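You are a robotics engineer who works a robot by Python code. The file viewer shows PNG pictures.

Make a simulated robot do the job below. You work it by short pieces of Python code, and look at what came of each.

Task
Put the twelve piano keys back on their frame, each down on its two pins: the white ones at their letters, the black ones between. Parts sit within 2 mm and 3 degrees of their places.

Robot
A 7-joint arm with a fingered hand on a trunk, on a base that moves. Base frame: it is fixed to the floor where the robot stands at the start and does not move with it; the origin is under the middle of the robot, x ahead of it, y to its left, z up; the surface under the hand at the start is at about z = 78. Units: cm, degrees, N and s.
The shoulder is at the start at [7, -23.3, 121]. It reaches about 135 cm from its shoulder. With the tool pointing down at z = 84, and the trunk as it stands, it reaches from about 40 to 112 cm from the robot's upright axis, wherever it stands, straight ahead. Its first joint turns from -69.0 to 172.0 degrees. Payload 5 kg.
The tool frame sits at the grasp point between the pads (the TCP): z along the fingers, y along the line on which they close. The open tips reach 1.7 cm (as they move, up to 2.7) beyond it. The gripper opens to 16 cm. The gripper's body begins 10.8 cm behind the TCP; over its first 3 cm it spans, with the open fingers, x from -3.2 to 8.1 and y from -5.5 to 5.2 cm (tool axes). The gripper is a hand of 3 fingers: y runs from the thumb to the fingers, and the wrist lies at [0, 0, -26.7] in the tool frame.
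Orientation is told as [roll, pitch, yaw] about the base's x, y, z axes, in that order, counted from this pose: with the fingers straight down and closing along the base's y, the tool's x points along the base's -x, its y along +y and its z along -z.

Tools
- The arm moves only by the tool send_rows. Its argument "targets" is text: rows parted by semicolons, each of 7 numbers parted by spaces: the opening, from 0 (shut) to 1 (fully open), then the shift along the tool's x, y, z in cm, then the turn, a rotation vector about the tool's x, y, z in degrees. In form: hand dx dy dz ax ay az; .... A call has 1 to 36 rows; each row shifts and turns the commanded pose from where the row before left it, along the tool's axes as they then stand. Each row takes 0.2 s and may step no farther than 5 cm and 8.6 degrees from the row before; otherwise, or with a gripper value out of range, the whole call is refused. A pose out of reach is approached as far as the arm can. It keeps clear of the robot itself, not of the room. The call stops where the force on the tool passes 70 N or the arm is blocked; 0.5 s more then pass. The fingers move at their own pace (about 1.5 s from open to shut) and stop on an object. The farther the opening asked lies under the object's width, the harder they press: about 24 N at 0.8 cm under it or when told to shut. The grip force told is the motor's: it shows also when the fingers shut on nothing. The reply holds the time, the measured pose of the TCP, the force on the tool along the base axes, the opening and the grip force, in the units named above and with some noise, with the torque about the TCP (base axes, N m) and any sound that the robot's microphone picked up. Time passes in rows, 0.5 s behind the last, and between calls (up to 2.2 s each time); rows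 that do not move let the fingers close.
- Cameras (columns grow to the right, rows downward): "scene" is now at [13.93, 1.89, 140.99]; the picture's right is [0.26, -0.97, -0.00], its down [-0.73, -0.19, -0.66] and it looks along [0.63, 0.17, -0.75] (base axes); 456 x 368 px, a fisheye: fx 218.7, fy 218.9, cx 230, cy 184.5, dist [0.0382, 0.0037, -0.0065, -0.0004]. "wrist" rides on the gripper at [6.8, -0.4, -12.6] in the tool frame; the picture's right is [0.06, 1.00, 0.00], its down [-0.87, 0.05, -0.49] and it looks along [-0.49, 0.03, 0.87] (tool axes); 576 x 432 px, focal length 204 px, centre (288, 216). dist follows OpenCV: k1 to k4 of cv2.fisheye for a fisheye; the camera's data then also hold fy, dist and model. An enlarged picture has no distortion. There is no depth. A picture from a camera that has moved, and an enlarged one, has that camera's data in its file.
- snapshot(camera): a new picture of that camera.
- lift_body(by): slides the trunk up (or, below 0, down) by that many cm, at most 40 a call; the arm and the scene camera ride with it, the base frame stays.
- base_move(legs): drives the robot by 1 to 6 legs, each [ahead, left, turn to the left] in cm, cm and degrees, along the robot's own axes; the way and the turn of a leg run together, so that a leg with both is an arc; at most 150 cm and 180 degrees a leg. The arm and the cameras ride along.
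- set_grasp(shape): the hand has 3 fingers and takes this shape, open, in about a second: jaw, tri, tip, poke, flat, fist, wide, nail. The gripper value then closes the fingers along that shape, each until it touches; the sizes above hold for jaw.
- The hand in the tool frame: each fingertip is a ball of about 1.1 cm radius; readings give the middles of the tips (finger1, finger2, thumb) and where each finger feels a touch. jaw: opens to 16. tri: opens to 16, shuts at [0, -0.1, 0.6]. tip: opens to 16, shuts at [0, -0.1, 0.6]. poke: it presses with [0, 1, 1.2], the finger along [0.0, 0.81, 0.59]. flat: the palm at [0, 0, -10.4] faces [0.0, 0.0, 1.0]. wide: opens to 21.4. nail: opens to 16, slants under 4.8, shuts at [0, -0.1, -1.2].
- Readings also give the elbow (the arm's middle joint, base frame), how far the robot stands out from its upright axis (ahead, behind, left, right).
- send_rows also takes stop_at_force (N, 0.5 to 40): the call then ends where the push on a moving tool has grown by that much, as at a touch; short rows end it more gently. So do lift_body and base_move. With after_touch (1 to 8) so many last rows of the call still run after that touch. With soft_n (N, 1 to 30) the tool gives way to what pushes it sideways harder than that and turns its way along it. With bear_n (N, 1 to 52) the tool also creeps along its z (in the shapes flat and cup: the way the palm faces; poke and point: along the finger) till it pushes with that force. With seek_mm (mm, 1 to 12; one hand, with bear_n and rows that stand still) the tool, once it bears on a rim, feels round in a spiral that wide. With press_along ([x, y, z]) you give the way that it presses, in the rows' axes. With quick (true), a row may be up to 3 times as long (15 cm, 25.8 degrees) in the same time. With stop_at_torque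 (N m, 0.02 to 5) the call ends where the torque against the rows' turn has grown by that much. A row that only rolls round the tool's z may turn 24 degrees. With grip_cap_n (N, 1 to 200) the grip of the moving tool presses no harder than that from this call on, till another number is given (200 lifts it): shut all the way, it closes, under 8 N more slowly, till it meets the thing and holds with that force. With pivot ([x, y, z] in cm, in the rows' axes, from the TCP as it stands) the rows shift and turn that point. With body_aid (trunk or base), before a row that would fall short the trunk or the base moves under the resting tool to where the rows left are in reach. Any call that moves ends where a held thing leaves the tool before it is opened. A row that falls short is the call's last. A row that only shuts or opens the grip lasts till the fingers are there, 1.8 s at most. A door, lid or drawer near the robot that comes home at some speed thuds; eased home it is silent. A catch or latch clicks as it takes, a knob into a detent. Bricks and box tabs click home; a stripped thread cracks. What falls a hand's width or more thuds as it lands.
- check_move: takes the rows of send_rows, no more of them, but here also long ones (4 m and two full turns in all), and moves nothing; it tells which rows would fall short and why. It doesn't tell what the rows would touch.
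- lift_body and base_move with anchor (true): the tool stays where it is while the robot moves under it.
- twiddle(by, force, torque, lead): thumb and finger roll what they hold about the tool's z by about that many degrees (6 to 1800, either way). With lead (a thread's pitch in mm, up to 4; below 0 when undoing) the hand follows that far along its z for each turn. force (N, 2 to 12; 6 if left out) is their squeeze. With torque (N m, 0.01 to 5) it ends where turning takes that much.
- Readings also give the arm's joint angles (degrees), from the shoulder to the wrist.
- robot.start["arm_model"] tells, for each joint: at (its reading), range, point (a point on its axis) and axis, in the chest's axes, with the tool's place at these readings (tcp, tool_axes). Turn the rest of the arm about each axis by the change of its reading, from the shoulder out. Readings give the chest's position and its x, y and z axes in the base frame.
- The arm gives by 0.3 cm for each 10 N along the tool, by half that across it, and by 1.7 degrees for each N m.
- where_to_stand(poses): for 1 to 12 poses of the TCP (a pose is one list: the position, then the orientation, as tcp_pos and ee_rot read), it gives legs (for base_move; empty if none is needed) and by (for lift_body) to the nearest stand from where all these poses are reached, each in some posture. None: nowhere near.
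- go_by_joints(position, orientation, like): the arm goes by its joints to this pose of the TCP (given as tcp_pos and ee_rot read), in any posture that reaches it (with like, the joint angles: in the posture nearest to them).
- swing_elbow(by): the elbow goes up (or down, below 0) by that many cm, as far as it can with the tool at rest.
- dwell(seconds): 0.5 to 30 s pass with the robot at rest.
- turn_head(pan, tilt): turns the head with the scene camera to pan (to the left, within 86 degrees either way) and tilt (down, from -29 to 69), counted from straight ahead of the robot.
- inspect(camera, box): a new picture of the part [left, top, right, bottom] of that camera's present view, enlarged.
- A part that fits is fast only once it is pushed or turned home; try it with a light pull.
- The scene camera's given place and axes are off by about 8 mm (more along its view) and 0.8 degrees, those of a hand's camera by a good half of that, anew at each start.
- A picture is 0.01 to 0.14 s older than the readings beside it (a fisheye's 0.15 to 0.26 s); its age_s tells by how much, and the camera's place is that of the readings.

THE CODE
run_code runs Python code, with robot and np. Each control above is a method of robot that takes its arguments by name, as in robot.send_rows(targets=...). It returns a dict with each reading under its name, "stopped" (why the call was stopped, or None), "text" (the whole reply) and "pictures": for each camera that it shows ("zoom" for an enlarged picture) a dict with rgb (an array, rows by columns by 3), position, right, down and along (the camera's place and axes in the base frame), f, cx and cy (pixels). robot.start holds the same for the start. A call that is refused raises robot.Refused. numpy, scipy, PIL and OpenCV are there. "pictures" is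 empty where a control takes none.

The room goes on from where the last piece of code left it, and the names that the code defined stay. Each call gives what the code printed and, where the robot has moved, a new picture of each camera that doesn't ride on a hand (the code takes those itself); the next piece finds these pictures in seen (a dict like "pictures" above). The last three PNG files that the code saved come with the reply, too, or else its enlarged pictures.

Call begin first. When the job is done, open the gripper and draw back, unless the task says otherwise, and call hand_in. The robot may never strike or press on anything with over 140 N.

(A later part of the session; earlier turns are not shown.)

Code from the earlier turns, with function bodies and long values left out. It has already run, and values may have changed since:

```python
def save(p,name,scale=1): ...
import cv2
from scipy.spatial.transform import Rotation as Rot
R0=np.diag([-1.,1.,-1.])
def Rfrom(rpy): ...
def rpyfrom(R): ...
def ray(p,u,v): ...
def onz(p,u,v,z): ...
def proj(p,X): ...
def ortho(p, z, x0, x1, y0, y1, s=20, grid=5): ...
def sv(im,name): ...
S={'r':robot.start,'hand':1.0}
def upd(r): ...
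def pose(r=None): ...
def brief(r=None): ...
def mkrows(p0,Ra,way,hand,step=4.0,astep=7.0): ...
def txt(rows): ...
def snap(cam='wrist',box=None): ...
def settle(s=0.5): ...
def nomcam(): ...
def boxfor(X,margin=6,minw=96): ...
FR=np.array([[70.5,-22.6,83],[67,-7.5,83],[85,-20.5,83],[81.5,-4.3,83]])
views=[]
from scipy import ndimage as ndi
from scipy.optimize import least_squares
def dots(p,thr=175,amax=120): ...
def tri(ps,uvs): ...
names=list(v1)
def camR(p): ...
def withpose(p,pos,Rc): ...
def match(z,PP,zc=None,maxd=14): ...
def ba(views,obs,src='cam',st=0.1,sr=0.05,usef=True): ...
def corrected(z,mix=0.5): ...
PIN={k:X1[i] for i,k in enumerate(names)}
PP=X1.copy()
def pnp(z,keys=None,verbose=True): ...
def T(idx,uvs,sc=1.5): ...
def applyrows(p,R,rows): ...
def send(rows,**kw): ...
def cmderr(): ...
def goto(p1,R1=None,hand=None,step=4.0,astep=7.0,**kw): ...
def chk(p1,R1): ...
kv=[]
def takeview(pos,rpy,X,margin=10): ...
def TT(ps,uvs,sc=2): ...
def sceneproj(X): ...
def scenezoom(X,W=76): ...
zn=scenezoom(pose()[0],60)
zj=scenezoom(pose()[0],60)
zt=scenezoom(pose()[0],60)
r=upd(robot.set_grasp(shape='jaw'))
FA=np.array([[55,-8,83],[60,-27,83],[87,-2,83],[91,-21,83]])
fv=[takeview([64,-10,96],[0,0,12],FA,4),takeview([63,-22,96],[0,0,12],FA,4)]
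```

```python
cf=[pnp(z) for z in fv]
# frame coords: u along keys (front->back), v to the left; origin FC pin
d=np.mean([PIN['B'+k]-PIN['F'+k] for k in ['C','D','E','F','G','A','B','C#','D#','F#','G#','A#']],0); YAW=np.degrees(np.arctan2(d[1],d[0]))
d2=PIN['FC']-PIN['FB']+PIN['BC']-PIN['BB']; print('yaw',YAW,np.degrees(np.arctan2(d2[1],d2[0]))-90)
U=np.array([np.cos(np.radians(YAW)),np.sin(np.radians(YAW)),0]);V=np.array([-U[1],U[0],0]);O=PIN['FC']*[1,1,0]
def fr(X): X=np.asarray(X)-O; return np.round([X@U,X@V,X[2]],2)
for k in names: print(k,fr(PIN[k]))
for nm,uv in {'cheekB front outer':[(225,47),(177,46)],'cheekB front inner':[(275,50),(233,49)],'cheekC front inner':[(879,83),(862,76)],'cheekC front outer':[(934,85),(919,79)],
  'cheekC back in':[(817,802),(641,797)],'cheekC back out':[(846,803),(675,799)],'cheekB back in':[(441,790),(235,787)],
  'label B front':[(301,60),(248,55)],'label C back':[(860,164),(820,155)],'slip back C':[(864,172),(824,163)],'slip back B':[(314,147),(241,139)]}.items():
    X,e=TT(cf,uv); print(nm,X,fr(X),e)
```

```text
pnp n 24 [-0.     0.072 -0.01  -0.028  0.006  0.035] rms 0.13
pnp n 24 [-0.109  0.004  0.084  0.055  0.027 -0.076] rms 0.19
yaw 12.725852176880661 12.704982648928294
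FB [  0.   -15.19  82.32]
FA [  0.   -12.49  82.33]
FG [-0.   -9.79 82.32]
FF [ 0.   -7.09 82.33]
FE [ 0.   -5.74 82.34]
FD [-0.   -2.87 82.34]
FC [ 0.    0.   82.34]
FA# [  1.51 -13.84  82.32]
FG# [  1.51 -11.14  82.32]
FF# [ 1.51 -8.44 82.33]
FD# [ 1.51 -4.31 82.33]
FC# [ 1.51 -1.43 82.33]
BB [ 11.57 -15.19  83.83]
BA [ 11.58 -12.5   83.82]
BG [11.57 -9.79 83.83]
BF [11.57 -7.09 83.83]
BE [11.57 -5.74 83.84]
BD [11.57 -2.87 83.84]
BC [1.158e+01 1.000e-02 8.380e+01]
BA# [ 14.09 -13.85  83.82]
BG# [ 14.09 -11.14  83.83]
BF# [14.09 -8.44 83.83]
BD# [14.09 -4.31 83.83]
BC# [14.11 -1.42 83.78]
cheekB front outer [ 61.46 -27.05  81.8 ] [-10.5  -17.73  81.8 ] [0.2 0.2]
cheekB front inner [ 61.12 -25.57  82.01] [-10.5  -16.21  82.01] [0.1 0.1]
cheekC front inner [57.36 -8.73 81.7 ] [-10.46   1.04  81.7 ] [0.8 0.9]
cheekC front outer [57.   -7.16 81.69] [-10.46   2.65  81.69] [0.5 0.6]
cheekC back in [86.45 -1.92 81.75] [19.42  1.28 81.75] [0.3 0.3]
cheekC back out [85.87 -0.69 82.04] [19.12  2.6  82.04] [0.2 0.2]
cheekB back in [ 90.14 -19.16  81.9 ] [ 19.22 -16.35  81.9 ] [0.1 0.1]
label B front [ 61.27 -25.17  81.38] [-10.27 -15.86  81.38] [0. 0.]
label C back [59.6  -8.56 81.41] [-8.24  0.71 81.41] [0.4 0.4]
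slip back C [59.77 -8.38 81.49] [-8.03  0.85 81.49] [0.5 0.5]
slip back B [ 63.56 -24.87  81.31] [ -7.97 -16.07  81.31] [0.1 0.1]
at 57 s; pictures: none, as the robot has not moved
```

```python
more=[]
for pos,rpy in [([76,-14,94],[0,20,12]),([66,-15,92],[0,-15,12]),([72,-14,94],[18,0,12]),([72,-14,94],[-18,0,12]),([72,-14,90],[0,0,12.7])]:
    more.append(takeview(pos,rpy,FR,10))
allv=views+fv+more
VN={'C':0,'C#':-1.4268,'D':-2.8536,'D#':-4.2804,'E':-5.7071,'F':-7.05,'F#':-8.3929,'G':-9.7357,'G#':-11.0786,'A':-12.4214,'A#':-13.7643,'B':-15.1071}
def pinlocal(k):
    n=k[1:]; b='#' in n
    return np.array([(1.5 if b else 0) if k[0]=='F' else (14.0 if b else 11.5),VN[n],0 if k[0]=='F' else 1.5])
PL=np.array([pinlocal(k) for k in names])
allobs=[match(z,PP,corrected(z)) for z in allv]; print([int(o[1].sum()) for o in allobs])
def ba2(views,obs,half=0.5,st=0.06,sr=0.04):
    n=len(views)
    def cams(x):
        out=[]
        for i,z in enumerate(views):
            Rc=camR(z); e=x[14+6*i:20+6*i]
            base=0.5*z['position']+0.5*(z['tcp'][0]+z['tcp'][1]@np.array([6.8,-0.45,-12.6]))
            q=withpose(z,base+Rc@x[3:6]+e[:3],Rot.from_rotvec(e[3:],degrees=True).as_matrix()@Rc@Rot.from_rotvec(x[:3],degrees=True).as_matrix())
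            q['f']=z['f']*(1+x[6]); q['cx']=z['cx']-half; q['cy']=z['cy']-half; out.append(q)
        return out
    def pins(x): 
        L=PL.copy(); L[:,2]*=1+x[13]
        return x[7:10]+L@Rot.from_euler('xyz',x[10:13],degrees=True).as_matrix().T
    def res(x):
        X=pins(x); r=[]
        for q,(uv,ok) in zip(cams(x),obs): r.append(((proj(q,X)-uv)[ok]/0.15).ravel())
        e=x[14:].reshape(n,6); r.append((e[:,:3]/st).ravel()); r.append((e[:,3:]/sr).ravel())
        r.append(x[:3]/0.5); r.append(x[3:6]/0.4); r.append([x[6]/0.02]); r.append(x[10:12]/0.1)
        return np.concatenate(r)
    x0=np.zeros(14+6*n); x0[7:10]=PIN['FC']; x0[12]=12.7
    s=least_squares(res,x0,loss='soft_l1',f_scale=2)
    x=s.x; cov=np.linalg.inv(s.jac.T@s.jac)
    print('cost',s.cost,'\n',np.round(x[:14],4),'\n sd',np.round(np.sqrt(np.diag(cov))[:14],4)); print('sd of devs',np.round(x[14:].reshape(n,6).std(0),3))
    X=pins(x)
    print('rms px',[round(float(np.sqrt(((proj(q,X)-uv)[ok]**2).mean())),2) for q,(uv,ok) in zip(cams(x),obs)])
    return x,X
np.set_printoptions(suppress=True,linewidth=200)
xa,Xa=ba2(allv,allobs,0.5); xb,Xb=ba2(allv,allobs,0.0)
```

```text
[76, -14, 94] [0, 20, 12] -> (array([-0.1 ,  0.26,  0.18]), array([ 0.02, -0.1 ,  0.  ])) camT [  6.79  -0.62 -12.69] [191, 125, 384, 270] [118.3, 18.1, -129.1, 89.3, -75.2, 42.8, 48.6]
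[66, -15, 92] [0, -15, 12] -> (array([0.05, 0.05, 0.15]), array([-0.02,  0.1 ,  0.1 ])) camT [  6.87  -0.4  -12.42] [202, 152, 362, 273] [122.5, 36.7, -123.3, 129.1, -60.9, -2.5, 75.8]
[72, -14, 94] [18, 0, 12] -> (array([-0.17, -0.22,  0.01]), array([-0.03, -0.31,  0.3 ])) camT [  6.78  -0.51 -12.64] [156, 128, 343, 268] [118.1, 40.7, -120.8, 110.9, -55.6, 24.5, 60.2]
[72, -14, 94] [-18, 0, 12] -> (array([ 0.04, -0.04, -0.04]), array([ 0.04, -0.2 ,  0.3 ])) camT [  6.82  -0.52 -12.61] [224, 123, 424, 273] [123.4, 17.7, -126.8, 110.8, -73.8, 15.7, 71.3]
[72, -14, 90] [0, 0, 12.7] -> (array([-0.12, -0.18,  0.07]), array([ 0.08,  0.12, -0.1 ])) camT [  6.76  -0.49 -12.46] [190, 132, 387, 279] [119.5, 29.3, -125.4, 111.4, -62.5, 16.6, 65.5]
[24, 24, 24, 24, 24, 24, 24, 24, 24, 24, 24, 24, 24, 24]
cost 289.40222772767106 
 [-0.224   0.3108  0.1755 -0.1713  0.6696  0.1414  0.0007 67.8665 -7.5476 82.6765  0.0157  0.0156 12.9567  0.0056] 
 sd [0.0541 0.0616 0.0786 0.0687 0.0809 0.1028 0.0008 0.0655 0.0674 0.1107 0.0544 0.0572 0.0831 0.0042]
sd of devs [0.047 0.029 0.039 0.034 0.02  0.033]
rms px [0.07, 0.07, 0.38, 0.08, 0.08, 0.11, 0.1, 0.11, 0.21, 0.09, 0.61, 0.11, 0.08, 0.23]
cost 292.73812233636846 
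 [-0.2673  0.3342  0.1994 -0.1585  0.6761  0.0924  0.0024 67.869  -7.5421 82.6836  0.0302  0.0116 12.932   0.005 ] 
 sd [0.054  0.062  0.0792 0.0684 0.0806 0.1022 0.0008 0.0653 0.0671 0.1099 0.0546 0.0572 0.0839 0.0042]
sd of devs [0.047 0.03  0.039 0.036 0.019 0.033]
rms px [0.08, 0.08, 0.37, 0.08, 0.08, 0.1, 0.1, 0.11, 0.21, 0.09, 0.61, 0.11, 0.09, 0.23]
at 66 s; pictures: scene, 100_zoom.png, 103_zoom.png, 106_zoom.png
```

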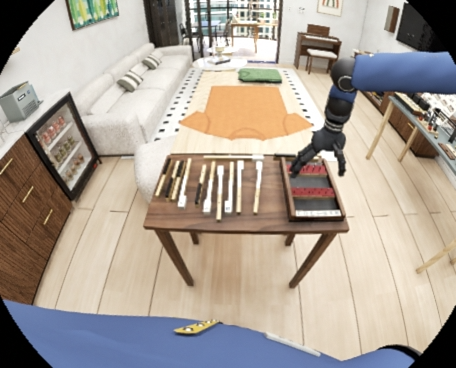

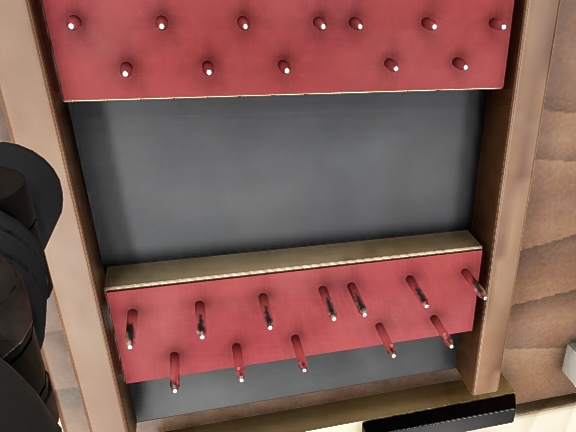

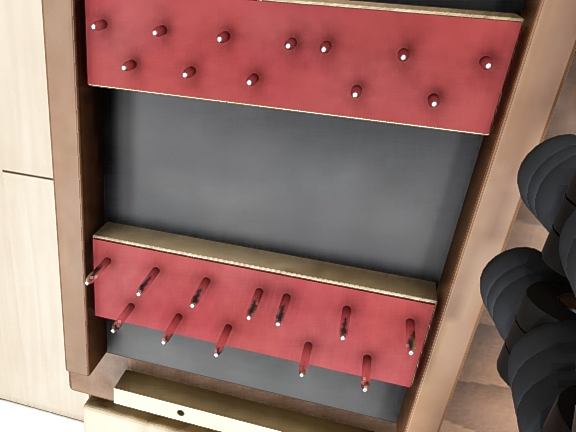

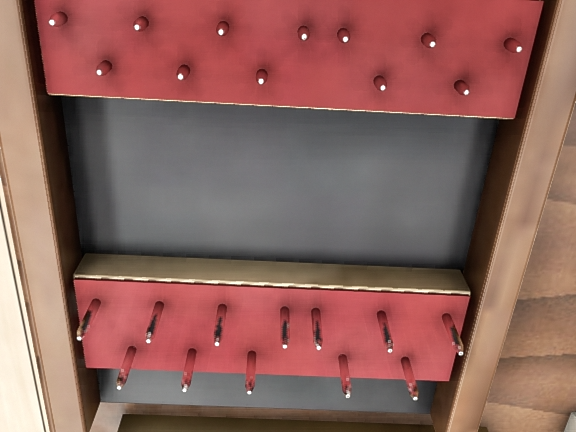

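```python
CORR=xa[:7].copy(); CORR[6]=0
YAW=xa[12]; O=xa[7:10].copy(); ZF=O[2]
RF=Rot.from_euler('z',YAW,degrees=True).as_matrix(); U,V=RF[:,0],RF[:,1]
PIN={k:O+RF@pinlocal(k) for k in names}; PP=np.array([PIN[k] for k in names])
def fr(X): return (np.asarray(X)-O*[1,1,0])@RF
def wf(u,v,z): return O*[1,1,0]+RF@np.array([u,v,z])
def corrected(z,mix=0.5):
    Rc=camR(z)
    base=z['position']*(1-mix)+mix*(z['tcp'][0]+z['tcp'][1]@np.array([6.8,-0.45,-12.6]))
    q=withpose(z,base+Rc@CORR[3:6],Rc@Rot.from_rotvec(CORR[:3],degrees=True).as_matrix()); q['cx']=z['cx']-0.5; q['cy']=z['cy']-0.5; return q
# true camera in the tool frame
CAMR0=np.mean([z['tcp'][1].T@camR(z) for z in allv],0); u_,_,vt_=np.linalg.svd(CAMR0); CAMR0=u_@vt_
CAMT0=np.mean([z['tcp'][1].T@(z['position']-z['tcp'][0]) for z in allv],0); print(CAMT0)
CT=0.5*(CAMT0+[6.8,-0.45,-12.6])+CAMR0@CORR[3:6]; CR=CAMR0@Rot.from_rotvec(CORR[:3],degrees=True).as_matrix(); print(CT,CR)
CAMT,CAMR=CT,CR
def toolfromcam(q):
    R=camR(q)@CR.T; return q['position']-R@CT,R
def meas(verbose=False):
    z=snap(box=boxfor(FR,10)); q=pnp(z,verbose=verbose); return toolfromcam(q)
def test(dp):
    goto(S['cmd'][0]+dp,step=1.0); settle(); p,R=meas(); pc,Rc=S['cmd']
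    print(dp,'vis-cmd',np.round(p-pc,3),np.round(Rot.from_matrix(R@Rc.T).as_rotvec(degrees=True),2),'read-cmd',*cmderr(),S['r']['chest position'])
for dp in [[0,0,0],[0,0.05,0],[0,0.05,0],[0,-0.1,0],[0.1,0,0],[-0.1,0,0],[0,0,-1],[0,0,-1],[0,0,2],[0,0,2],[0,0,-2]]:
    test(np.array(dp))
sv(np.zeros((8,8,3),np.uint8),'a.png')
```

```text
[  6.77472957  -0.50566459 -12.60134817]
[  6.12545187  -0.60844484 -12.80694935] [[ 0.06176551 -0.8672774  -0.49397868]
 [ 0.99807227  0.05066255  0.03584761]
 [-0.00606361 -0.49524057  0.86873472]]
[0 0 0] vis-cmd [-0.054 -0.16  -0.021] [ 0.03  0.15 -0.04] read-cmd [-0.14 -0.17  0.04] [ 0.08  0.12 -0.1 ] [0.5, -0.33, 120.89]
[0.   0.05 0.  ] vis-cmd [-0.001 -0.12  -0.057] [ 0.05  0.2  -0.04] read-cmd [-0.05 -0.18 -0.02] [ 0.08  0.12 -0.1 ] [0.5, -0.33, 120.89]
[0.   0.05 0.  ] vis-cmd [ 0.046 -0.075  0.007] [ 0.05  0.21 -0.03] read-cmd [ 0.05 -0.06  0.06] [ 0.08  0.12 -0.1 ] [0.5, -0.33, 120.89]
[ 0.  -0.1  0. ] vis-cmd [ 0.052 -0.092  0.053] [ 0.02  0.18 -0.06] read-cmd [-0.02 -0.13  0.09] [ 0.08  0.12 -0.1 ] [0.5, -0.33, 120.89]
[0.1 0.  0. ] vis-cmd [-0.019 -0.034 -0.038] [ 0.05  0.2  -0.04] read-cmd [-0.02  0.04  0.01] [ 0.08  0.12 -0.1 ] [0.5, -0.33, 120.89]
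[-0.1  0.   0. ] vis-cmd [-0.091 -0.014 -0.014] [ 0.02  0.18 -0.03] read-cmd [-0.17 -0.01 -0.03] [ 0.08  0.12 -0.1 ] [0.5, -0.33, 120.89]
[ 0  0 -1] vis-cmd [-0.081  0.048 -0.072] [ 0.05  0.22 -0.06] read-cmd [-0.24  0.07 -0.06] [ 0.08  0.12 -0.1 ] [0.5, -0.33, 120.89]
[ 0  0 -1] vis-cmd [-0.045  0.022 -0.068] [ 0.04  0.2  -0.04] read-cmd [-0.05 -0.06 -0.03] [ 0.08  0.12 -0.1 ] [0.51, -0.33, 120.89]
[0 0 2] vis-cmd [-0.23   0.065 -0.011] [ 0.06  0.16 -0.04] read-cmd [-0.29 -0.09  0.04] [ 0.08  0.12 -0.1 ] [0.49, -0.33, 120.94]
[0 0 2] vis-cmd [-0.055  0.089 -0.018] [ 0.02  0.16 -0.04] read-cmd [-0.11  0.08  0.06] [ 0.17  0.14 -0.1 ] [0.49, -0.33, 120.94]
[ 0  0 -2] vis-cmd [-0.062  0.028 -0.015] [ 0.09  0.17 -0.03] read-cmd [-0.01 -0.06  0.01] [ 0.17  0.14 -0.1 ] [0.5, -0.33, 120.93]
at 79 s; pictures: scene, a.png
```

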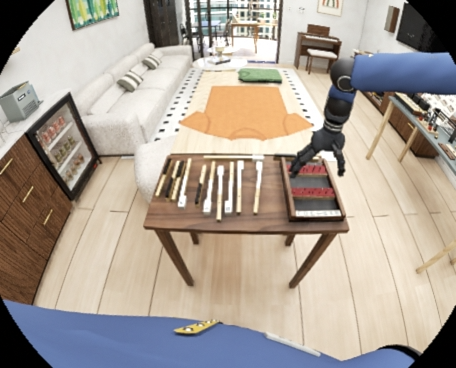

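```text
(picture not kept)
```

```python
def show(tag):
    p,R=meas(); pc,Rc=S['cmd']
    print(tag,'vis-cmd',np.round(p-pc,3),np.round(Rot.from_matrix(R@Rc.T).as_rotvec(degrees=True),2),'read-cmd',cmderr()[0],S['r']['joint angles'])
for i in range(3): settle(1.0); show('dwell')
for i in range(4): send([[1,0,0,0,0,0,0]]); show('zero row')
for i in range(3): send([[1,0,0,0,0,0,0]]*10); show('10 zero rows')
for i in range(4): send([[1,0,0,0.2,0,0,0]]*3+[[1,0,0,0,0,0,0]]*2); show('down .6')
sv(np.zeros((8,8,3),np.uint8),'a.png')
```

```text
dwell vis-cmd [-0.067  0.029 -0.013] [ 0.07  0.16 -0.04] read-cmd [-0.02 -0.06  0.01] [119.0, 29.4, -124.7, 111.3, -63.1, 16.3, 65.5]
dwell vis-cmd [-0.066  0.029 -0.013] [ 0.09  0.18 -0.03] read-cmd [-0.02 -0.06  0.01] [119.0, 29.4, -124.7, 111.3, -63.1, 16.3, 65.5]
dwell vis-cmd [-0.066  0.031 -0.013] [ 0.09  0.18 -0.03] read-cmd [-0.02 -0.06  0.01] [119.0, 29.4, -124.7, 111.3, -63.1, 16.3, 65.5]
zero row vis-cmd [-0.067  0.031 -0.014] [ 0.07  0.17 -0.04] read-cmd [-0.02 -0.06  0.01] [119.0, 29.4, -124.7, 111.3, -63.1, 16.3, 65.5]
zero row vis-cmd [-0.068  0.031 -0.013] [ 0.07  0.16 -0.03] read-cmd [-0.02 -0.06  0.01] [119.0, 29.4, -124.7, 111.3, -63.1, 16.3, 65.5]
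zero row vis-cmd [-0.067  0.031 -0.013] [ 0.08  0.17 -0.03] read-cmd [-0.02 -0.06  0.01] [119.0, 29.4, -124.7, 111.3, -63.1, 16.3, 65.5]
zero row vis-cmd [-0.066  0.029 -0.014] [ 0.09  0.17 -0.03] read-cmd [-0.02 -0.06  0.01] [119.0, 29.4, -124.7, 111.3, -63.1, 16.3, 65.5]
10 zero rows vis-cmd [-0.07   0.031 -0.013] [ 0.06  0.15 -0.04] read-cmd [-0.02 -0.06  0.01] [119.0, 29.4, -124.7, 111.3, -63.1, 16.3, 65.5]
10 zero rows vis-cmd [-0.066  0.03  -0.012] [ 0.09  0.17 -0.03] read-cmd [-0.02 -0.06  0.01] [119.0, 29.4, -124.7, 111.3, -63.1, 16.3, 65.5]
10 zero rows vis-cmd [-0.066  0.03  -0.013] [ 0.09  0.17 -0.03] read-cmd [-0.02 -0.06  0.01] [119.0, 29.4, -124.7, 111.3, -63.1, 16.3, 65.5]
down .6 vis-cmd [-0.051 -0.003 -0.086] [ 0.06  0.17 -0.04] read-cmd [-0.06 -0.03 -0.01] [118.9, 29.1, -125.6, 111.3, -62.2, 16.0, 65.6]
down .6 vis-cmd [-0.041  0.042 -0.09 ] [ 0.04  0.22 -0.03] read-cmd [-0.06  0.04 -0.03] [118.4, 29.0, -125.6, 111.3, -62.0, 15.5, 65.7]
down .6 vis-cmd [-0.026 -0.026 -0.01 ] [ 0.06  0.22 -0.05] read-cmd [-0.12  0.    0.02] [118.0, 29.1, -125.7, 111.2, -61.9, 15.1, 65.6]
down .6 vis-cmd [-0.071 -0.089  0.029] [ 0.1   0.2  -0.04] read-cmd [-0.12 -0.16 -0.06] [117.5, 29.1, -125.8, 111.2, -61.7, 14.6, 65.6]
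at 94 s; pictures: scene, a.png
```

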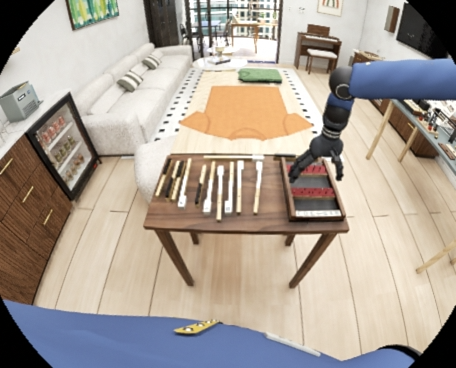

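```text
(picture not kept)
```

```python
WH=['C','D','E','F','G','A','B']
KP=dict(hw=0.6215,hh=1.125,zw=2.0,zi=2.2,L=26.0,hole=19.0,head=5.0,iv=15.0, bL=20.5,bhole=16.0,eb0=0.75,eb1=9.5,ebz=3.2,ebw=0.55)
def keymodel(name,P=None):
    P=P or KP; hw=P['hw']; E=[]  # (p0,p1,inward dir,polarity,tag)
    def e(a,b,inn,pol,tag): E.append((np.array(a,float),np.array(b,float),np.array(inn,float),pol,tag))
    if name in WH:
        vh=-0.504-2.35*WH.index(name)-VN[name]; hh=P['hh']; zi=P['zi']; zw=P['zw']; H=P['head']
        for s in (1,-1):
            e([0.25,vh+s*hh,zi],[H-0.25,vh+s*hh,zi],[0,-s,0],1,'head')
            e([H+0.4,s*hw,zi],[P['iv']-0.3,s*hw,zi],[0,-s,0],1,'iv')
            e([P['iv']+0.6,s*hw,zw],[P['L']-0.3,s*hw,zw],[0,-s,0],1,'wood')
            if abs(vh+s*hh-s*hw)>0.45: e([H,s*(hw+0.15),zi],[H,vh+s*(hh-0.15),zi],[-1,0,0],1,'shoulder')
        e([0,vh-hh+0.2,zi],[0,vh+hh-0.2,zi],[1,0,0],1,'front')
        e([P['L'],-hw+0.15,zw],[P['L'],hw-0.15,zw],[-1,0,0],1,'tail')
        hole=np.array([P['hole'],0,zw])
    else:
        zw=P['zw']
        for s in (1,-1):
            e([P['eb1']+1.6,s*hw,zw],[P['bL']-0.3,s*hw,zw],[0,-s,0],1,'wood')
            e([P['eb0']+0.3,s*P['ebw'],P['ebz']],[P['eb1']-0.3,s*P['ebw'],P['ebz']],[0,-s,0],0,'eb')
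        e([P['bL'],-hw+0.15,zw],[P['bL'],hw-0.15,zw],[-1,0,0],1,'tail')
        hole=np.array([P['bhole'],0,zw])
    return E,hole
def samples(E,ds=0.25):
    out=[]
    for j,(a,b,inn,pol,tag) in enumerate(E):
        n=max(3,int(np.linalg.norm(b-a)/(ds if tag in('head','iv','wood','eb') else 0.12)))
        for t in np.linspace(0,1,n): out.append((j,t))
    return out
def spts(E,sm): return np.array([E[j][0]+(E[j][1]-E[j][0])*t for j,t in sm])
def findedges(q,Rk,tk,E,sm,rng,mask=None,minc=12):
    X=spts(E,sm); W=X@Rk.T+tk
    tan=np.array([(E[j][1]-E[j][0])/np.linalg.norm(E[j][1]-E[j][0]) for j,t in sm])@Rk.T
    inn=np.array([E[j][2] for j,t in sm])@Rk.T; pol=np.array([E[j][3] for j,t in sm])
    uv=proj(q,W); t2=proj(q,W+0.01*tan)-uv; t2/=np.linalg.norm(t2,axis=1)[:,None]
    n2=np.stack([-t2[:,1],t2[:,0]],1); i2=(proj(q,W+0.01*inn)-uv)*100; sc=(n2*i2).sum(1); n2*=np.sign(sc)[:,None]; sc=abs(sc)
    im=q['rgb'].astype(np.float32); h,w_=im.shape[:2]
    N=41; ss=np.linspace(-1,1,N); half=np.maximum(rng*sc,2.5)
    P_=uv[:,None]+n2[:,None]*(ss[None,:,None]*half[:,None,None])
    def prof(PP_): return np.mean([cv2.remap(im,(PP_[...,0]+k*t2[:,None,0]).astype(np.float32),(PP_[...,1]+k*t2[:,None,1]).astype(np.float32),cv2.INTER_LINEAR) for k in(-1,0,1)],0)
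    D=prof(P_+0.75*n2[:,None])-prof(P_-0.75*n2[:,None])
    g=np.where(pol[:,None]==0,np.linalg.norm(D,axis=2)/1.73,D.mean(2)*pol[:,None])
    k=(g*(1-0.25*ss[None]**2)).argmax(1); gm=g[np.arange(len(k)),k]
    off=np.zeros(len(k))
    for i in range(len(k)):
        a=b=k[i]
        while a>0 and g[i,a-1]>0.5*gm[i]: a-=1
        while b<N-1 and g[i,b+1]>0.5*gm[i]: b+=1
        ww=np.clip(g[i,a:b+1]-0.5*gm[i],1e-6,None); off[i]=(ss[a:b+1]*ww).sum()/ww.sum()*half[i]
    ok=(gm>minc)&(k>0)&(k<N-1)&(uv[:,0]>3)&(uv[:,0]<w_-4)&(uv[:,1]>3)&(uv[:,1]<h-4)
    if mask is not None: ok&=mask(W)
    return uv+n2*off[:,None],n2,ok
def findhole(q,X,rng=0.45):
    uv=proj(q,X); dist=(X-q['position'])@q['along']; s=q['f']/dist; h,w_=q['rgb'].shape[:2]
    if not(0.4*s<uv[0]<w_-0.4*s and 0.4*s<uv[1]<h-0.4*s): return None
    r=int(s*1.0)+2; x0,y0=max(int(uv[0])-r,0),max(int(uv[1])-r,0)
    g=q['rgb'][y0:y0+2*r+1,x0:x0+2*r+1].astype(float).mean(2)
    top=np.percentile(g,85); lab,n=ndi.label(g<0.68*top); best=None
    for i in range(1,n+1):
        m=ndi.binary_fill_holes(lab==i); a=m.sum()/s**2
        if m[0].any() or m[-1].any() or m[:,0].any() or m[:,-1].any() or a<0.05 or a>0.35: continue
        md=ndi.binary_dilation(m); ww=np.clip((0.88*top-g)/(0.4*top),0,1)*md; ww[ndi.binary_erosion(m)]=1
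        cy,cx=ndi.center_of_mass(ww); c=np.array([cx+x0,cy+y0])
        if np.linalg.norm(c-uv)<rng*s*1.6 and (best is None or np.linalg.norm(c-uv)<np.linalg.norm(best-uv)): best=c
    return best
def kpose(x): return Rot.from_euler('xyz',x[3:6],degrees=True).as_matrix(),np.array(x[:3])
REF=np.array([11.5,0,2.0])
def fitkey(name,qs,x0,sd,rngs=(0.4,0.2,0.1,0.08),mask=None,free=(),verbose=True,xp=None):
    # x: position of REF point, rpy of key frame; free: model params to fit too
    x0=np.array(x0,float); sd=np.array(sd,float); xp=x0 if xp is None else np.array(xp,float)
    P=dict(KP); y=np.concatenate([x0,[P[k] for k in free],np.zeros(len(qs))])
    sm=samples(keymodel(name)[0])
    def unpack(y):
        Pp=dict(KP); Pp.update({k:y[6+i] for i,k in enumerate(free)}); Rk,t=kpose(y); return Rk,t-Rk@REF,Pp
    for rng in rngs:
        Rk,tk,Pp=unpack(y); E,hole=keymodel(name,Pp)
        ob=[findedges(q,Rk,tk,E,sm,rng,mask) for q in qs]; ho=[findhole(q,Rk@hole+tk) for q in qs]
        def res(y,parts=False):
            Rk,tk,Pp=unpack(y); E,hole=keymodel(name,Pp); W=spts(E,sm)@Rk.T+tk; r=[];hr=[]
            for i,(q,(uv,n2,ok),h) in enumerate(zip(qs,ob,ho)):
                r.append((((proj(q,W)-uv)*n2).sum(1)-y[6+len(free)+i])[ok]/0.6)
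                if h is not None: hr.append((proj(q,Rk@hole+tk)-h)/0.6)
            if parts: return r,hr
            return np.concatenate(r+hr*8+[(y[:6]-xp)/sd,y[6+len(free):]/0.1])
        s=least_squares(res,y,loss='cauchy' if rng<0.25 else 'soft_l1',f_scale=1.5); y=s.x
    r,hr=res(y,True); Rk,tk,Pp=unpack(y)
    if verbose: print(name,np.round(y[:6],3),{k:round(Pp[k],3) for k in free},'n',[len(a) for a in r],'mad',[round(float(np.median(abs(a))*0.6),2) if len(a) else None for a in r],'hole',[np.round(h*0.6,1).tolist() for h in hr],'bias',np.round(y[6+len(free):],2))
    return dict(x=y[:6],R=Rk,t=tk,P=Pp,ob=ob,ho=ho,name=name)
def overlay(q,fits,sc=2,idx=None):
    im=cv2.resize(q['rgb'],None,fx=sc,fy=sc,interpolation=cv2.INTER_CUBIC)
    def pt(uv): return tuple(int(round(((c+0.5)*sc-0.5)*16)) for c in uv)
    for f in fits:
        E,hole=keymodel(f['name'],f.get('P'))
        for a,b,_,_,_ in E: cv2.line(im,pt(proj(q,f['R']@a+f['t'])),pt(proj(q,f['R']@b+f['t'])),(255,0,0),1,cv2.LINE_AA,4)
        cv2.circle(im,pt(proj(q,f['R']@hole+f['t'])),32,(0,255,0),1,cv2.LINE_AA,4)
    return im
ck=[corrected(z) for z in kv]
def initfrom(q,holeuv,tailuv,name,z=80.1):
    h=onz(q,*(np.array(holeuv)/2),z); t=onz(q,*(np.array(tailuv)/2),z); d=(t-h)/np.linalg.norm(t-h)
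    c=h-d*((KP['hole'] if name in WH else KP['bhole'])-REF[0]); return [c[0],c[1],z,0,0,np.degrees(np.arctan2(d[1],d[0]))]
init={'C':initfrom(ck[0],(318,411),(329,183),'C'),'E':initfrom(ck[0],(490,421),(500,195),'E'),'B':initfrom(ck[0],(546,695),(535,817),'B'),'G':initfrom(ck[0],(683,332),(715,77),'G'),'A':initfrom(ck[0],(710,703),(684,823),'A'),
 'F':initfrom(ck[3],(544,613),(544,735),'F'),'K1':initfrom(ck[3],(400,575),(405,661),'K1'),'K2':initfrom(ck[3],(622,356),(633,218),'K2'),'K3':initfrom(ck[3],(647,635),(638,713),'K3'),'K4':initfrom(ck[3],(779,405),(807,278),'K4')}
KEY={}
for k,x0 in init.items():
    qs=ck[:2] if k in 'CEBGA' else ck[2:]
    KEY[k]=fitkey(k,qs,x0,[1,1,0.3,0.01,0.3,3],free=('L','hole','head','zi') if k in WH else ('bhole','ebz','ebw'))
sv(overlay(ck[0],KEY.values()),'a.png'); sv(overlay(ck[3],KEY.values()),'b.png')
```

```text
C [  71.242    6.271   80.493   -0.       0.161 -174.273] {'L': np.float64(25.639), 'hole': np.float64(18.723), 'head': np.float64(4.977), 'zi': np.float64(2.184)} n [217, 217] mad [0.32, 0.26] hole [[-0.2, 0.2], [0.4, -0.2]] bias [-0.08 -0.09]
E [  69.46    13.472   80.6     -0.       0.037 -167.053] {'L': np.float64(25.389), 'hole': np.float64(18.5), 'head': np.float64(4.928), 'zi': np.float64(2.397)} n [217, 217] mad [0.18, 0.16] hole [[-0.1, 0.2], [0.1, -0.2]] bias [-0.12 -0.15]
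B [66.126 15.833 80.658 -0.    -0.634 12.901] {'L': np.float64(25.403), 'hole': np.float64(18.589), 'head': np.float64(4.924), 'zi': np.float64(2.24)} n [217, 216] mad [0.21, 0.15] hole [[-0.2, 0.1], [0.2, -0.1]] bias [-0.02 -0.14]
G [  64.761   19.527   80.728    0.       0.526 -165.341] {'L': np.float64(25.401), 'hole': np.float64(18.522), 'head': np.float64(4.898), 'zi': np.float64(2.176)} n [215, 215] mad [0.14, 0.17] hole [[-0.1, 0.0], [-0.0, -0.1]] bias [-0.13 -0.16]
A [64.48  23.275 80.732 -0.    -0.201 12.85 ] {'L': np.float64(25.43), 'hole': np.float64(18.582), 'head': np.float64(4.914), 'zi': np.float64(2.165)} n [215, 215] mad [0.14, 0.17] hole [[-0.1, 0.1], [0.0, -0.1]] bias [-0.08 -0.08]
F [63.709 33.97  79.909 -0.    -0.185 14.414] {'L': np.float64(26.152), 'hole': np.float64(19.147), 'head': np.float64(5.152), 'zi': np.float64(2.098)} n [217, 217] mad [0.13, 0.12] hole [[0.1, -0.1], [-0.1, 0.1]] bias [0.07 0.05]
K1 [66.556 27.911 80.121 -0.     0.108 12.01 ] {'bhole': np.float64(16.006), 'ebz': np.float64(3.113), 'ebw': np.float64(0.53)} n [143, 143] mad [0.14, 0.13] hole [[0.0, -0.0], [0.2, 0.0]] bias [0.03 0.09]
K2 [  63.912   36.991   80.218   -0.      -0.036 -167.101] {'bhole': np.float64(16.026), 'ebz': np.float64(2.198), 'ebw': np.float64(0.604)} n [138, 143] mad [0.18, 0.15] hole [[0.1, 0.1], [-0.2, -0.1]] bias [0.03 0.05]
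K3 [66.475 39.987 79.997  0.    -0.023 13.079] {'bhole': np.float64(15.991), 'ebz': np.float64(2.728), 'ebw': np.float64(0.638)} n [142, 143] mad [0.25, 0.19] hole [[0.2, 0.0], [-0.2, -0.0]] bias [0.11 0.06]
K4 [  63.919   43.68    80.18     0.      -0.118 -168.876] {'bhole': np.float64(16.022), 'ebz': np.float64(3.142), 'ebw': np.float64(0.592)} n [143, 124] mad [0.26, 0.32] hole [[0.3, -0.1], [-0.3, 0.1]] bias [-0.08  0.11]
at 94 s; pictures: a.png, b.png
```

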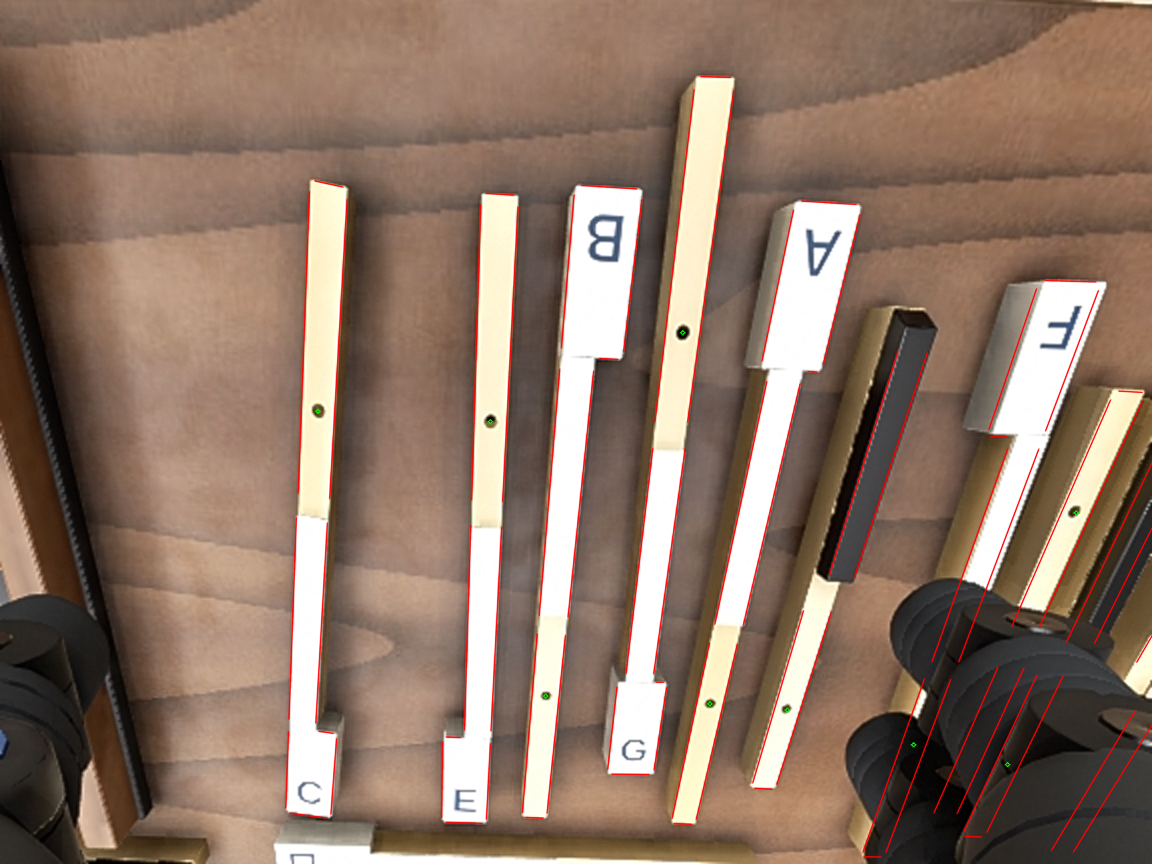

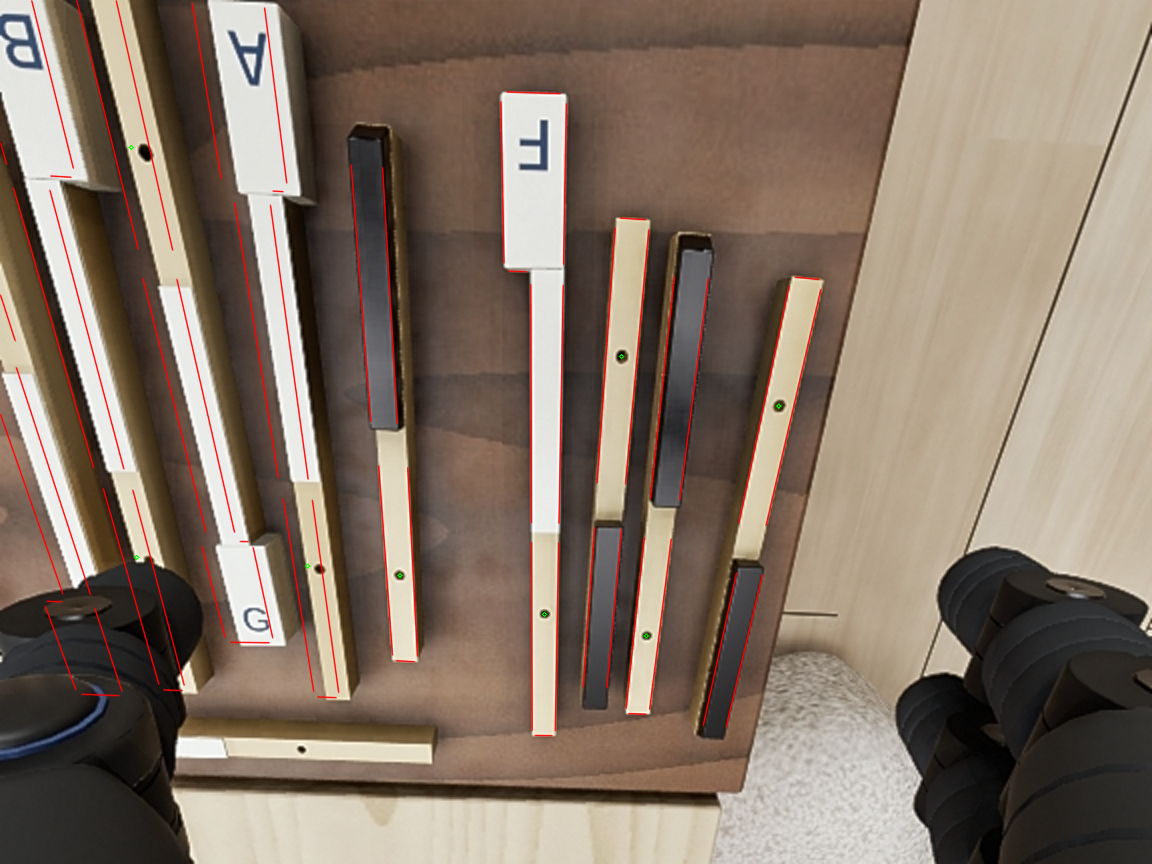

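```python
ZT=78.1
for k,x0 in init.items():
    qs=ck[:1] if k in 'CEBGA' else ck[3:]
    KEY[k]=fitkey(k,qs,x0,[1,1,0.01,0.01,0.01,3])
goto([72,-12,96],Rfrom([0,0,12.7]))
r=upd(robot.set_grasp(shape='nail')); 
send([[0.25,0,0,0,0,0,0]]); 
c=KEY['C']['x']
goto([70,0,96],Rfrom([0,0,100]))
goto([c[0],c[1],96],Rfrom([0,0,c[5]])); brief(); print(S['r']['joint angles'])
goto([c[0],c[1],86],Rfrom([0,0,c[5]])); settle(); brief(); print(S['r']['fingertips'])
def keypts(f):
    L=26 if f['name'] in WH else 20.5
    return np.array([[u,v,2] for u in(0,L) for v in(-1.5,1.5)])@f['R'].T+f['t']
z=snap(box=boxfor(keypts(KEY['C']),6)); q=corrected(z)
f=fitkey('C',[q],c,[1,1,0.3,0.01,0.3,3],rngs=(0.6,0.3,0.15,0.08)); sv(overlay(q,[f]),'a.png')
```

```text
C [  71.541    6.249   80.083    0.      -0.001 -174.215] {} n [217] mad [0.17] hole [[0.1, -0.1]] bias [0.02]
E [  69.973   13.613   80.085   -0.      -0.001 -167.003] {} n [217] mad [0.13] hole [[0.1, -0.0]] bias [0.03]
B [66.031 15.895 80.093 -0.     0.    12.968] {} n [217] mad [0.12] hole [[-0.1, 0.3]] bias [0.09]
G [  65.171   19.802   80.083    0.      -0.    -165.184] {} n [215] mad [0.17] hole [[-0.0, -0.0]] bias [0.02]
A [64.344 23.485 80.096  0.     0.    12.995] {} n [215] mad [0.11] hole [[-0.1, 0.2]] bias [0.06]
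F [63.782 34.004 80.099 -0.     0.    14.394] {} n [217] mad [0.08] hole [[0.0, 0.2]] bias [0.01]
K1 [66.57  27.905 80.1   -0.    -0.    12.054] {} n [143] mad [0.14] hole [[0.2, 0.0]] bias [0.06]
K2 [  63.901   36.977   80.1     -0.       0.    -167.477] {} n [143] mad [0.17] hole [[-0.1, 0.0]] bias [0.19]
K3 [66.422 39.974 80.1    0.    -0.    13.104] {} n [143] mad [0.17] hole [[-0.1, -0.0]] bias [0.06]
K4 [  63.896   43.73    80.1      0.       0.    -168.883] {} n [140] mad [0.14] hole [[-0.0, 0.1]] bias [0.17]
t 105.0 pos [71.64, 6.22, 96.05] rot [0.1, -0.1, -173.8] F [-0.2, 0.4, 0.0] M [-0.02, 0.0, -0.02] w 4.02 g 0.0 stop None
[127.8, 7.4, -128.2, 104.6, -50.1, 28.6, -91.6]
t 106.6 pos [71.44, 6.29, 86.21] rot [0.2, -0.2, -174.0] F [0.1, 0.0, 0.1] M [0.01, 0.0, 0.02] w 4.02 g 0.0 stop None
[[1.46, 3.07, -1.2], [-1.47, 3.11, -1.16], [-0.02, -3.24, -1.29]]
C [  71.672    6.306   80.18     0.      -0.232 -174.318] {} n [201] mad [0.09] hole [[0.0, -0.0]] bias [-0.02]
at 107 s; pictures: scene, a.png
```

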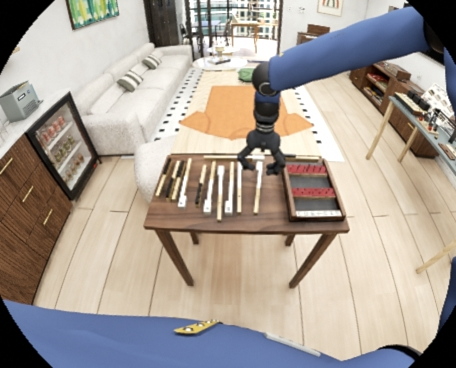

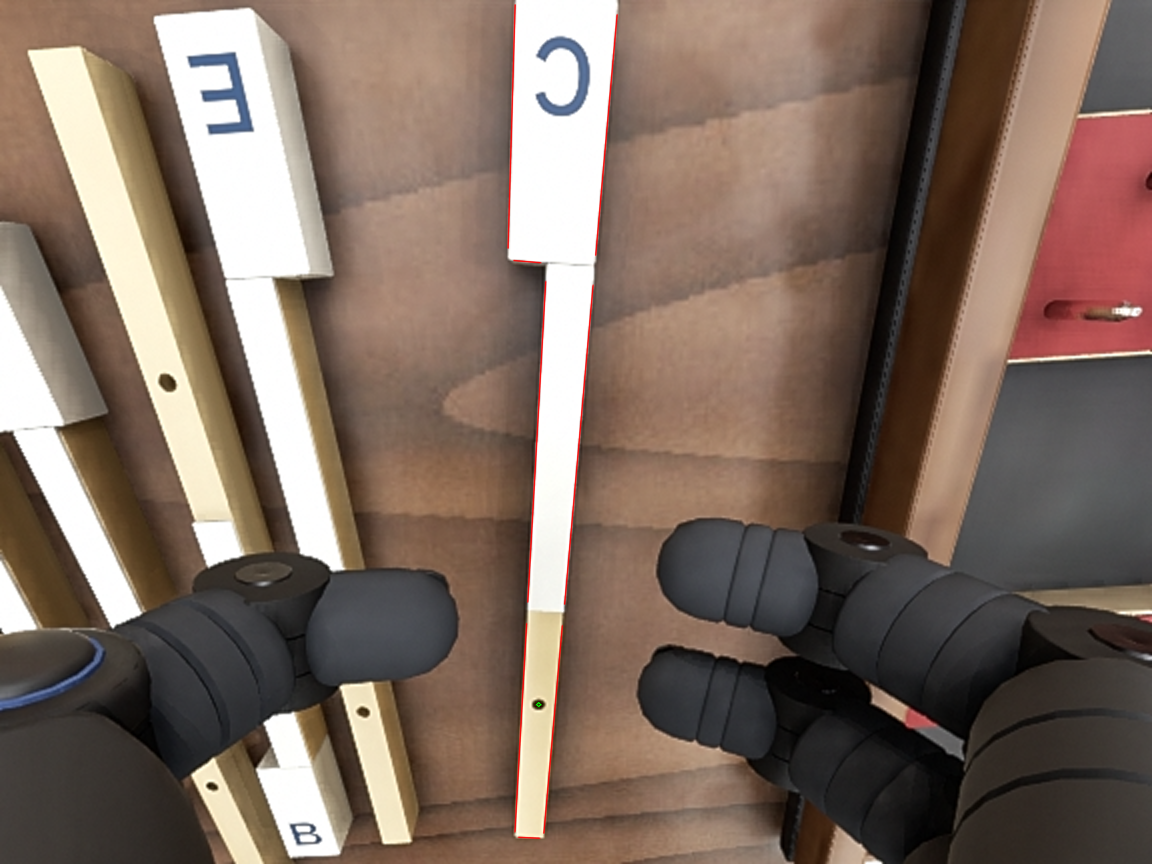

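```python
c=f['x']; KEY['C']=f
send([[0.01,0,0,0,0,0,0]]); 
goto([c[0],c[1],81.6],Rfrom([0,0,c[5]])); settle(); brief(); print(S['r']['fingertips'])
def keyintool(name,x0=None,box=None,sd=(1,1,1,0.01,2,3),rngs=(0.5,0.25,0.12,0.08),verbose=True,mask='fing',z=None):
    z=z or snap(box=box or [192,0,384,144*2+40])
    return z
def descend(dz,step,hand=None,**kw):
    n=int(np.ceil(abs(dz)/step)); h=S['hand'] if hand is None else hand
    v=S['cmd'][1].T@np.array([0,0,-dz/n]); return send([[h,*v,0,0,0]]*n,**kw)
r=descend(1.8,0.06,stop_at_force=2.0); brief(); print(r['text'])
r=settle(1.0); brief(); print(r['mean force'],r['fingertips'])
SC=snap('scene'); zs=scenezoom(pose()[0],50); save(zs,'a.png',2)
z=snap(box=[100,0,476,282]); save(z,'b.png',2)
```

```text
t 110.7 pos [71.5, 6.37, 81.58] rot [0.2, -0.2, -174.0] F [-1.1, -0.6, 0.1] M [0.0, -0.01, 0.01] w 0.01 g 23.9 stop None
[[1.49, 0.46, -1.33], [-1.52, 0.4, -1.24], [0.01, -0.76, -1.48]]
STOP stopped in row 31: the force on the tool changed by as much as was asked; the commanded pose now lies on the row's line, as far along as the tool got
t 117.7 pos [71.5, 6.25, 79.95] rot [0.2, -0.2, -174.0] F [-0.4, -0.7, 1.2] M [0.0, 0.02, 0.02] w 0.01 g 24.0 stop stopped in row 31: the force on the tool changed by as much as was asked; the commanded pose now lies on the row's line, as far along as the tool got
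clock: 117.7
tcp_pos: [71.5, 6.25, 79.95]
ee_rot: [0.2, -0.2, -174.0]
contact_force: [-0.4, -0.7, 1.2]
moment: [0.0, 0.02, 0.02]
width: 0.01
grasp_force: 24.0
shape: nail
fingertips: [[1.49, 0.46, -1.33], [-1.52, 0.4, -1.24], [0.01, -0.76, -1.48]]
joint angles: [112.5, 7.4, -127.4, 102.2, -52.5, 14.9, -93.6]
elbow: [59.78, -27.33, 140.01]
joints allow a turn about the tool's z of: [270.0, -80.0]
trunk travel left (down, up): [-59.9, 34.1]
robot x, y, heading: [0.34, 0.21, -0.3]
stands out: [80.5, 28.0, 28.0, 36.3]
chest position: [0.45, -0.22, 120.77]
chest axes: [[1.0, 0.0, -0.0049], [0.0, 1.0, 0.0018], [0.0049, -0.0018, 1.0]]
head pan, tilt: [15.0, 48.7]
stopped in row 31: the force on the tool changed by as much as was asked; the commanded pose now lies on the row's line, as far along as the tool got
t 118.9 pos [71.5, 6.25, 79.95] rot [0.2, -0.2, -174.0] F [0.9, -0.6, 0.7] M [0.04, -0.01, 0.02] w 0.01 g 24.7 stop None
[0.29, 0.06, 1.08] [[1.49, 0.46, -1.33], [-1.52, 0.4, -1.24], [0.01, -0.76, -1.48]]
at 121 s; pictures: scene, a.png, b.png
```

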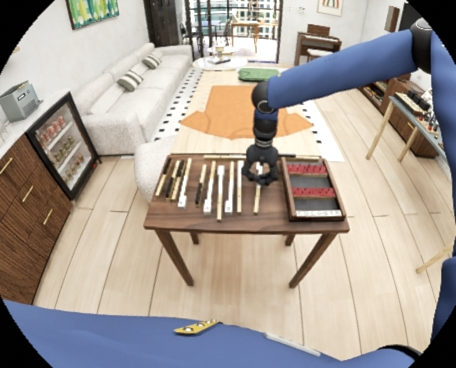

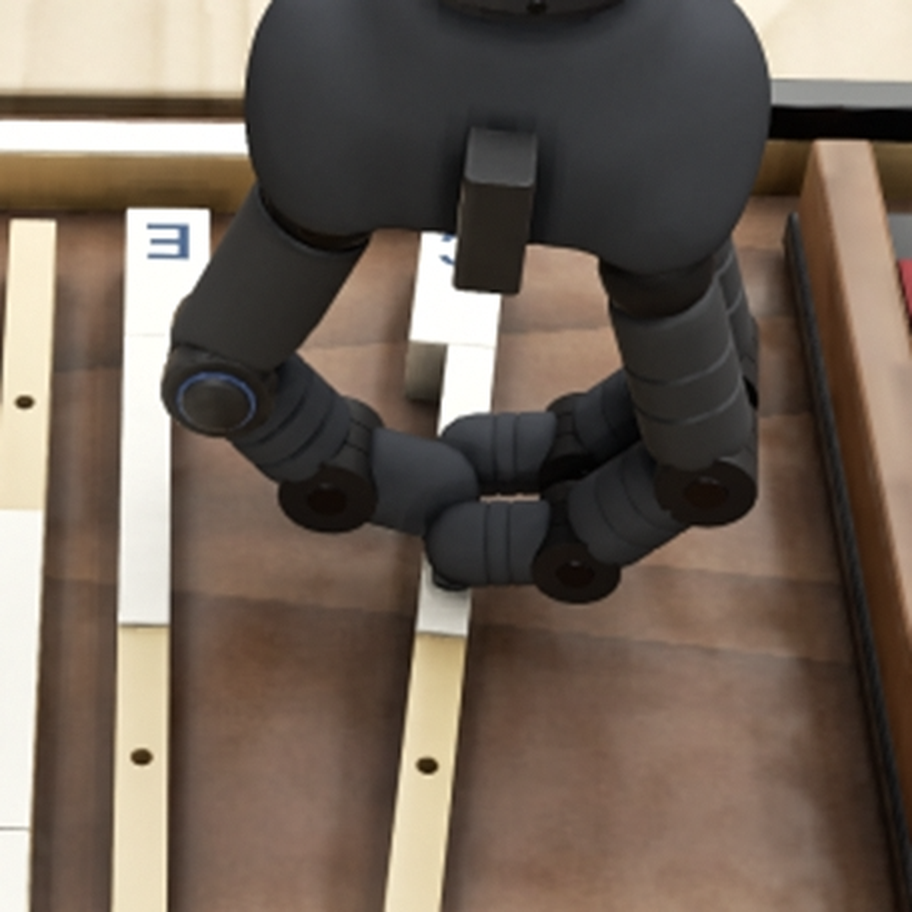

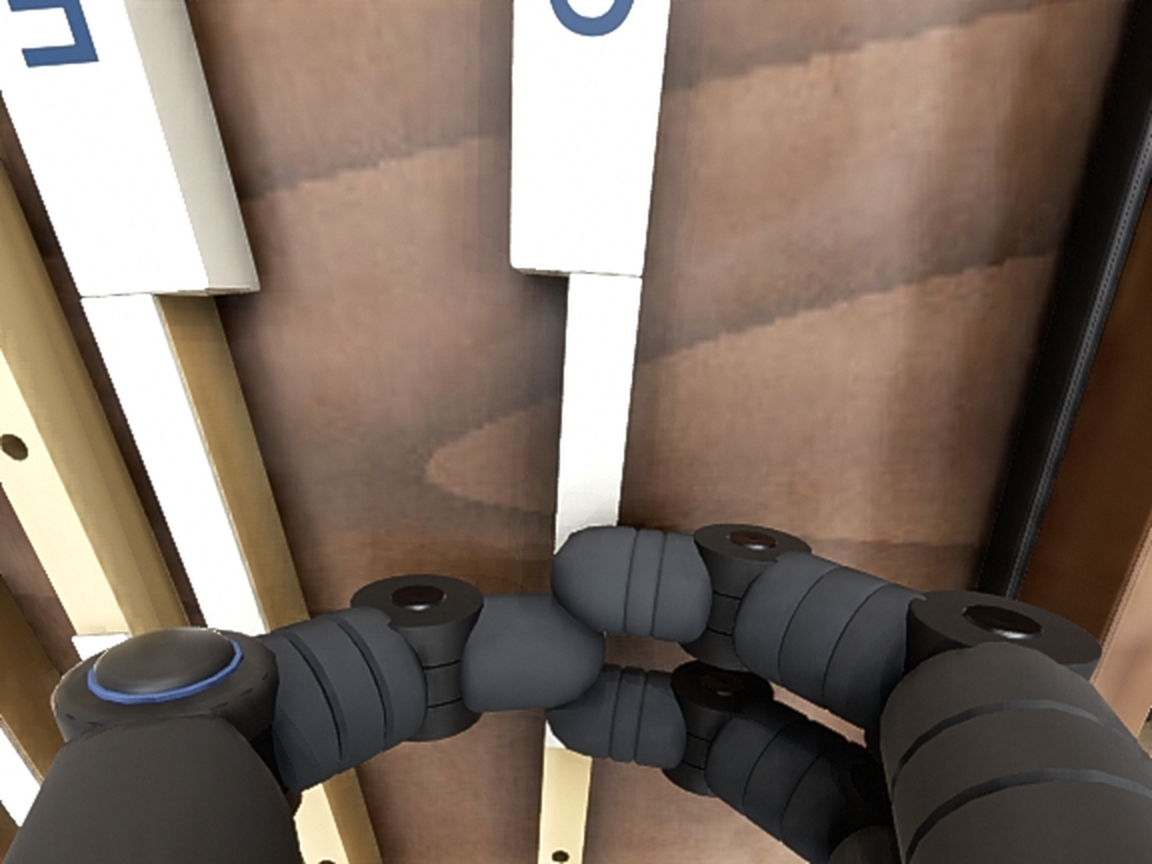

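```python
def toolcam(z):
    # camera in the "hand frame" H: tool frame turned by R0 (x ahead = along key, y left, z up)
    q=withpose(z,R0@CT,R0@CR); q['cx']=z['cx']-0.5; q['cy']=z['cy']-0.5; return q
def fmask(W): return (W[:,0]<-3.0)|(W[:,0]>4.3)
def bigsnap(): return snap(box=[100,0,476,282])
z=snap(box=[80,0,500,315]); z2=snap(box=[192,0,384,144]); z3=snap(box=[208,215,368,335])
qs=[toolcam(z2),toolcam(z3)]
f=fitkey('C',qs,[0,0,0,0,0,0],[1,1,1,0.01,2,3],rngs=(0.5,0.3,0.15,0.08),mask=fmask)
sv(overlay(toolcam(z),[f]),'a.png'); sv(np.vstack([overlay(q,[f],1) for q in qs]),'b.png')
print(corrected(z)['position'],toolfromcam(corrected(z))[0])
```

```text
C [-0.091 -0.091  0.142  0.    -0.175 -0.338] {} n [47, 83] mad [0.12, 0.06] hole [[0.0, -0.1]] bias [-0.35 -0.54]
[77.55088593  7.42825026 92.68514129] [71.49249229  6.15342327 79.89530156]
at 123 s; pictures: a.png, b.png
```

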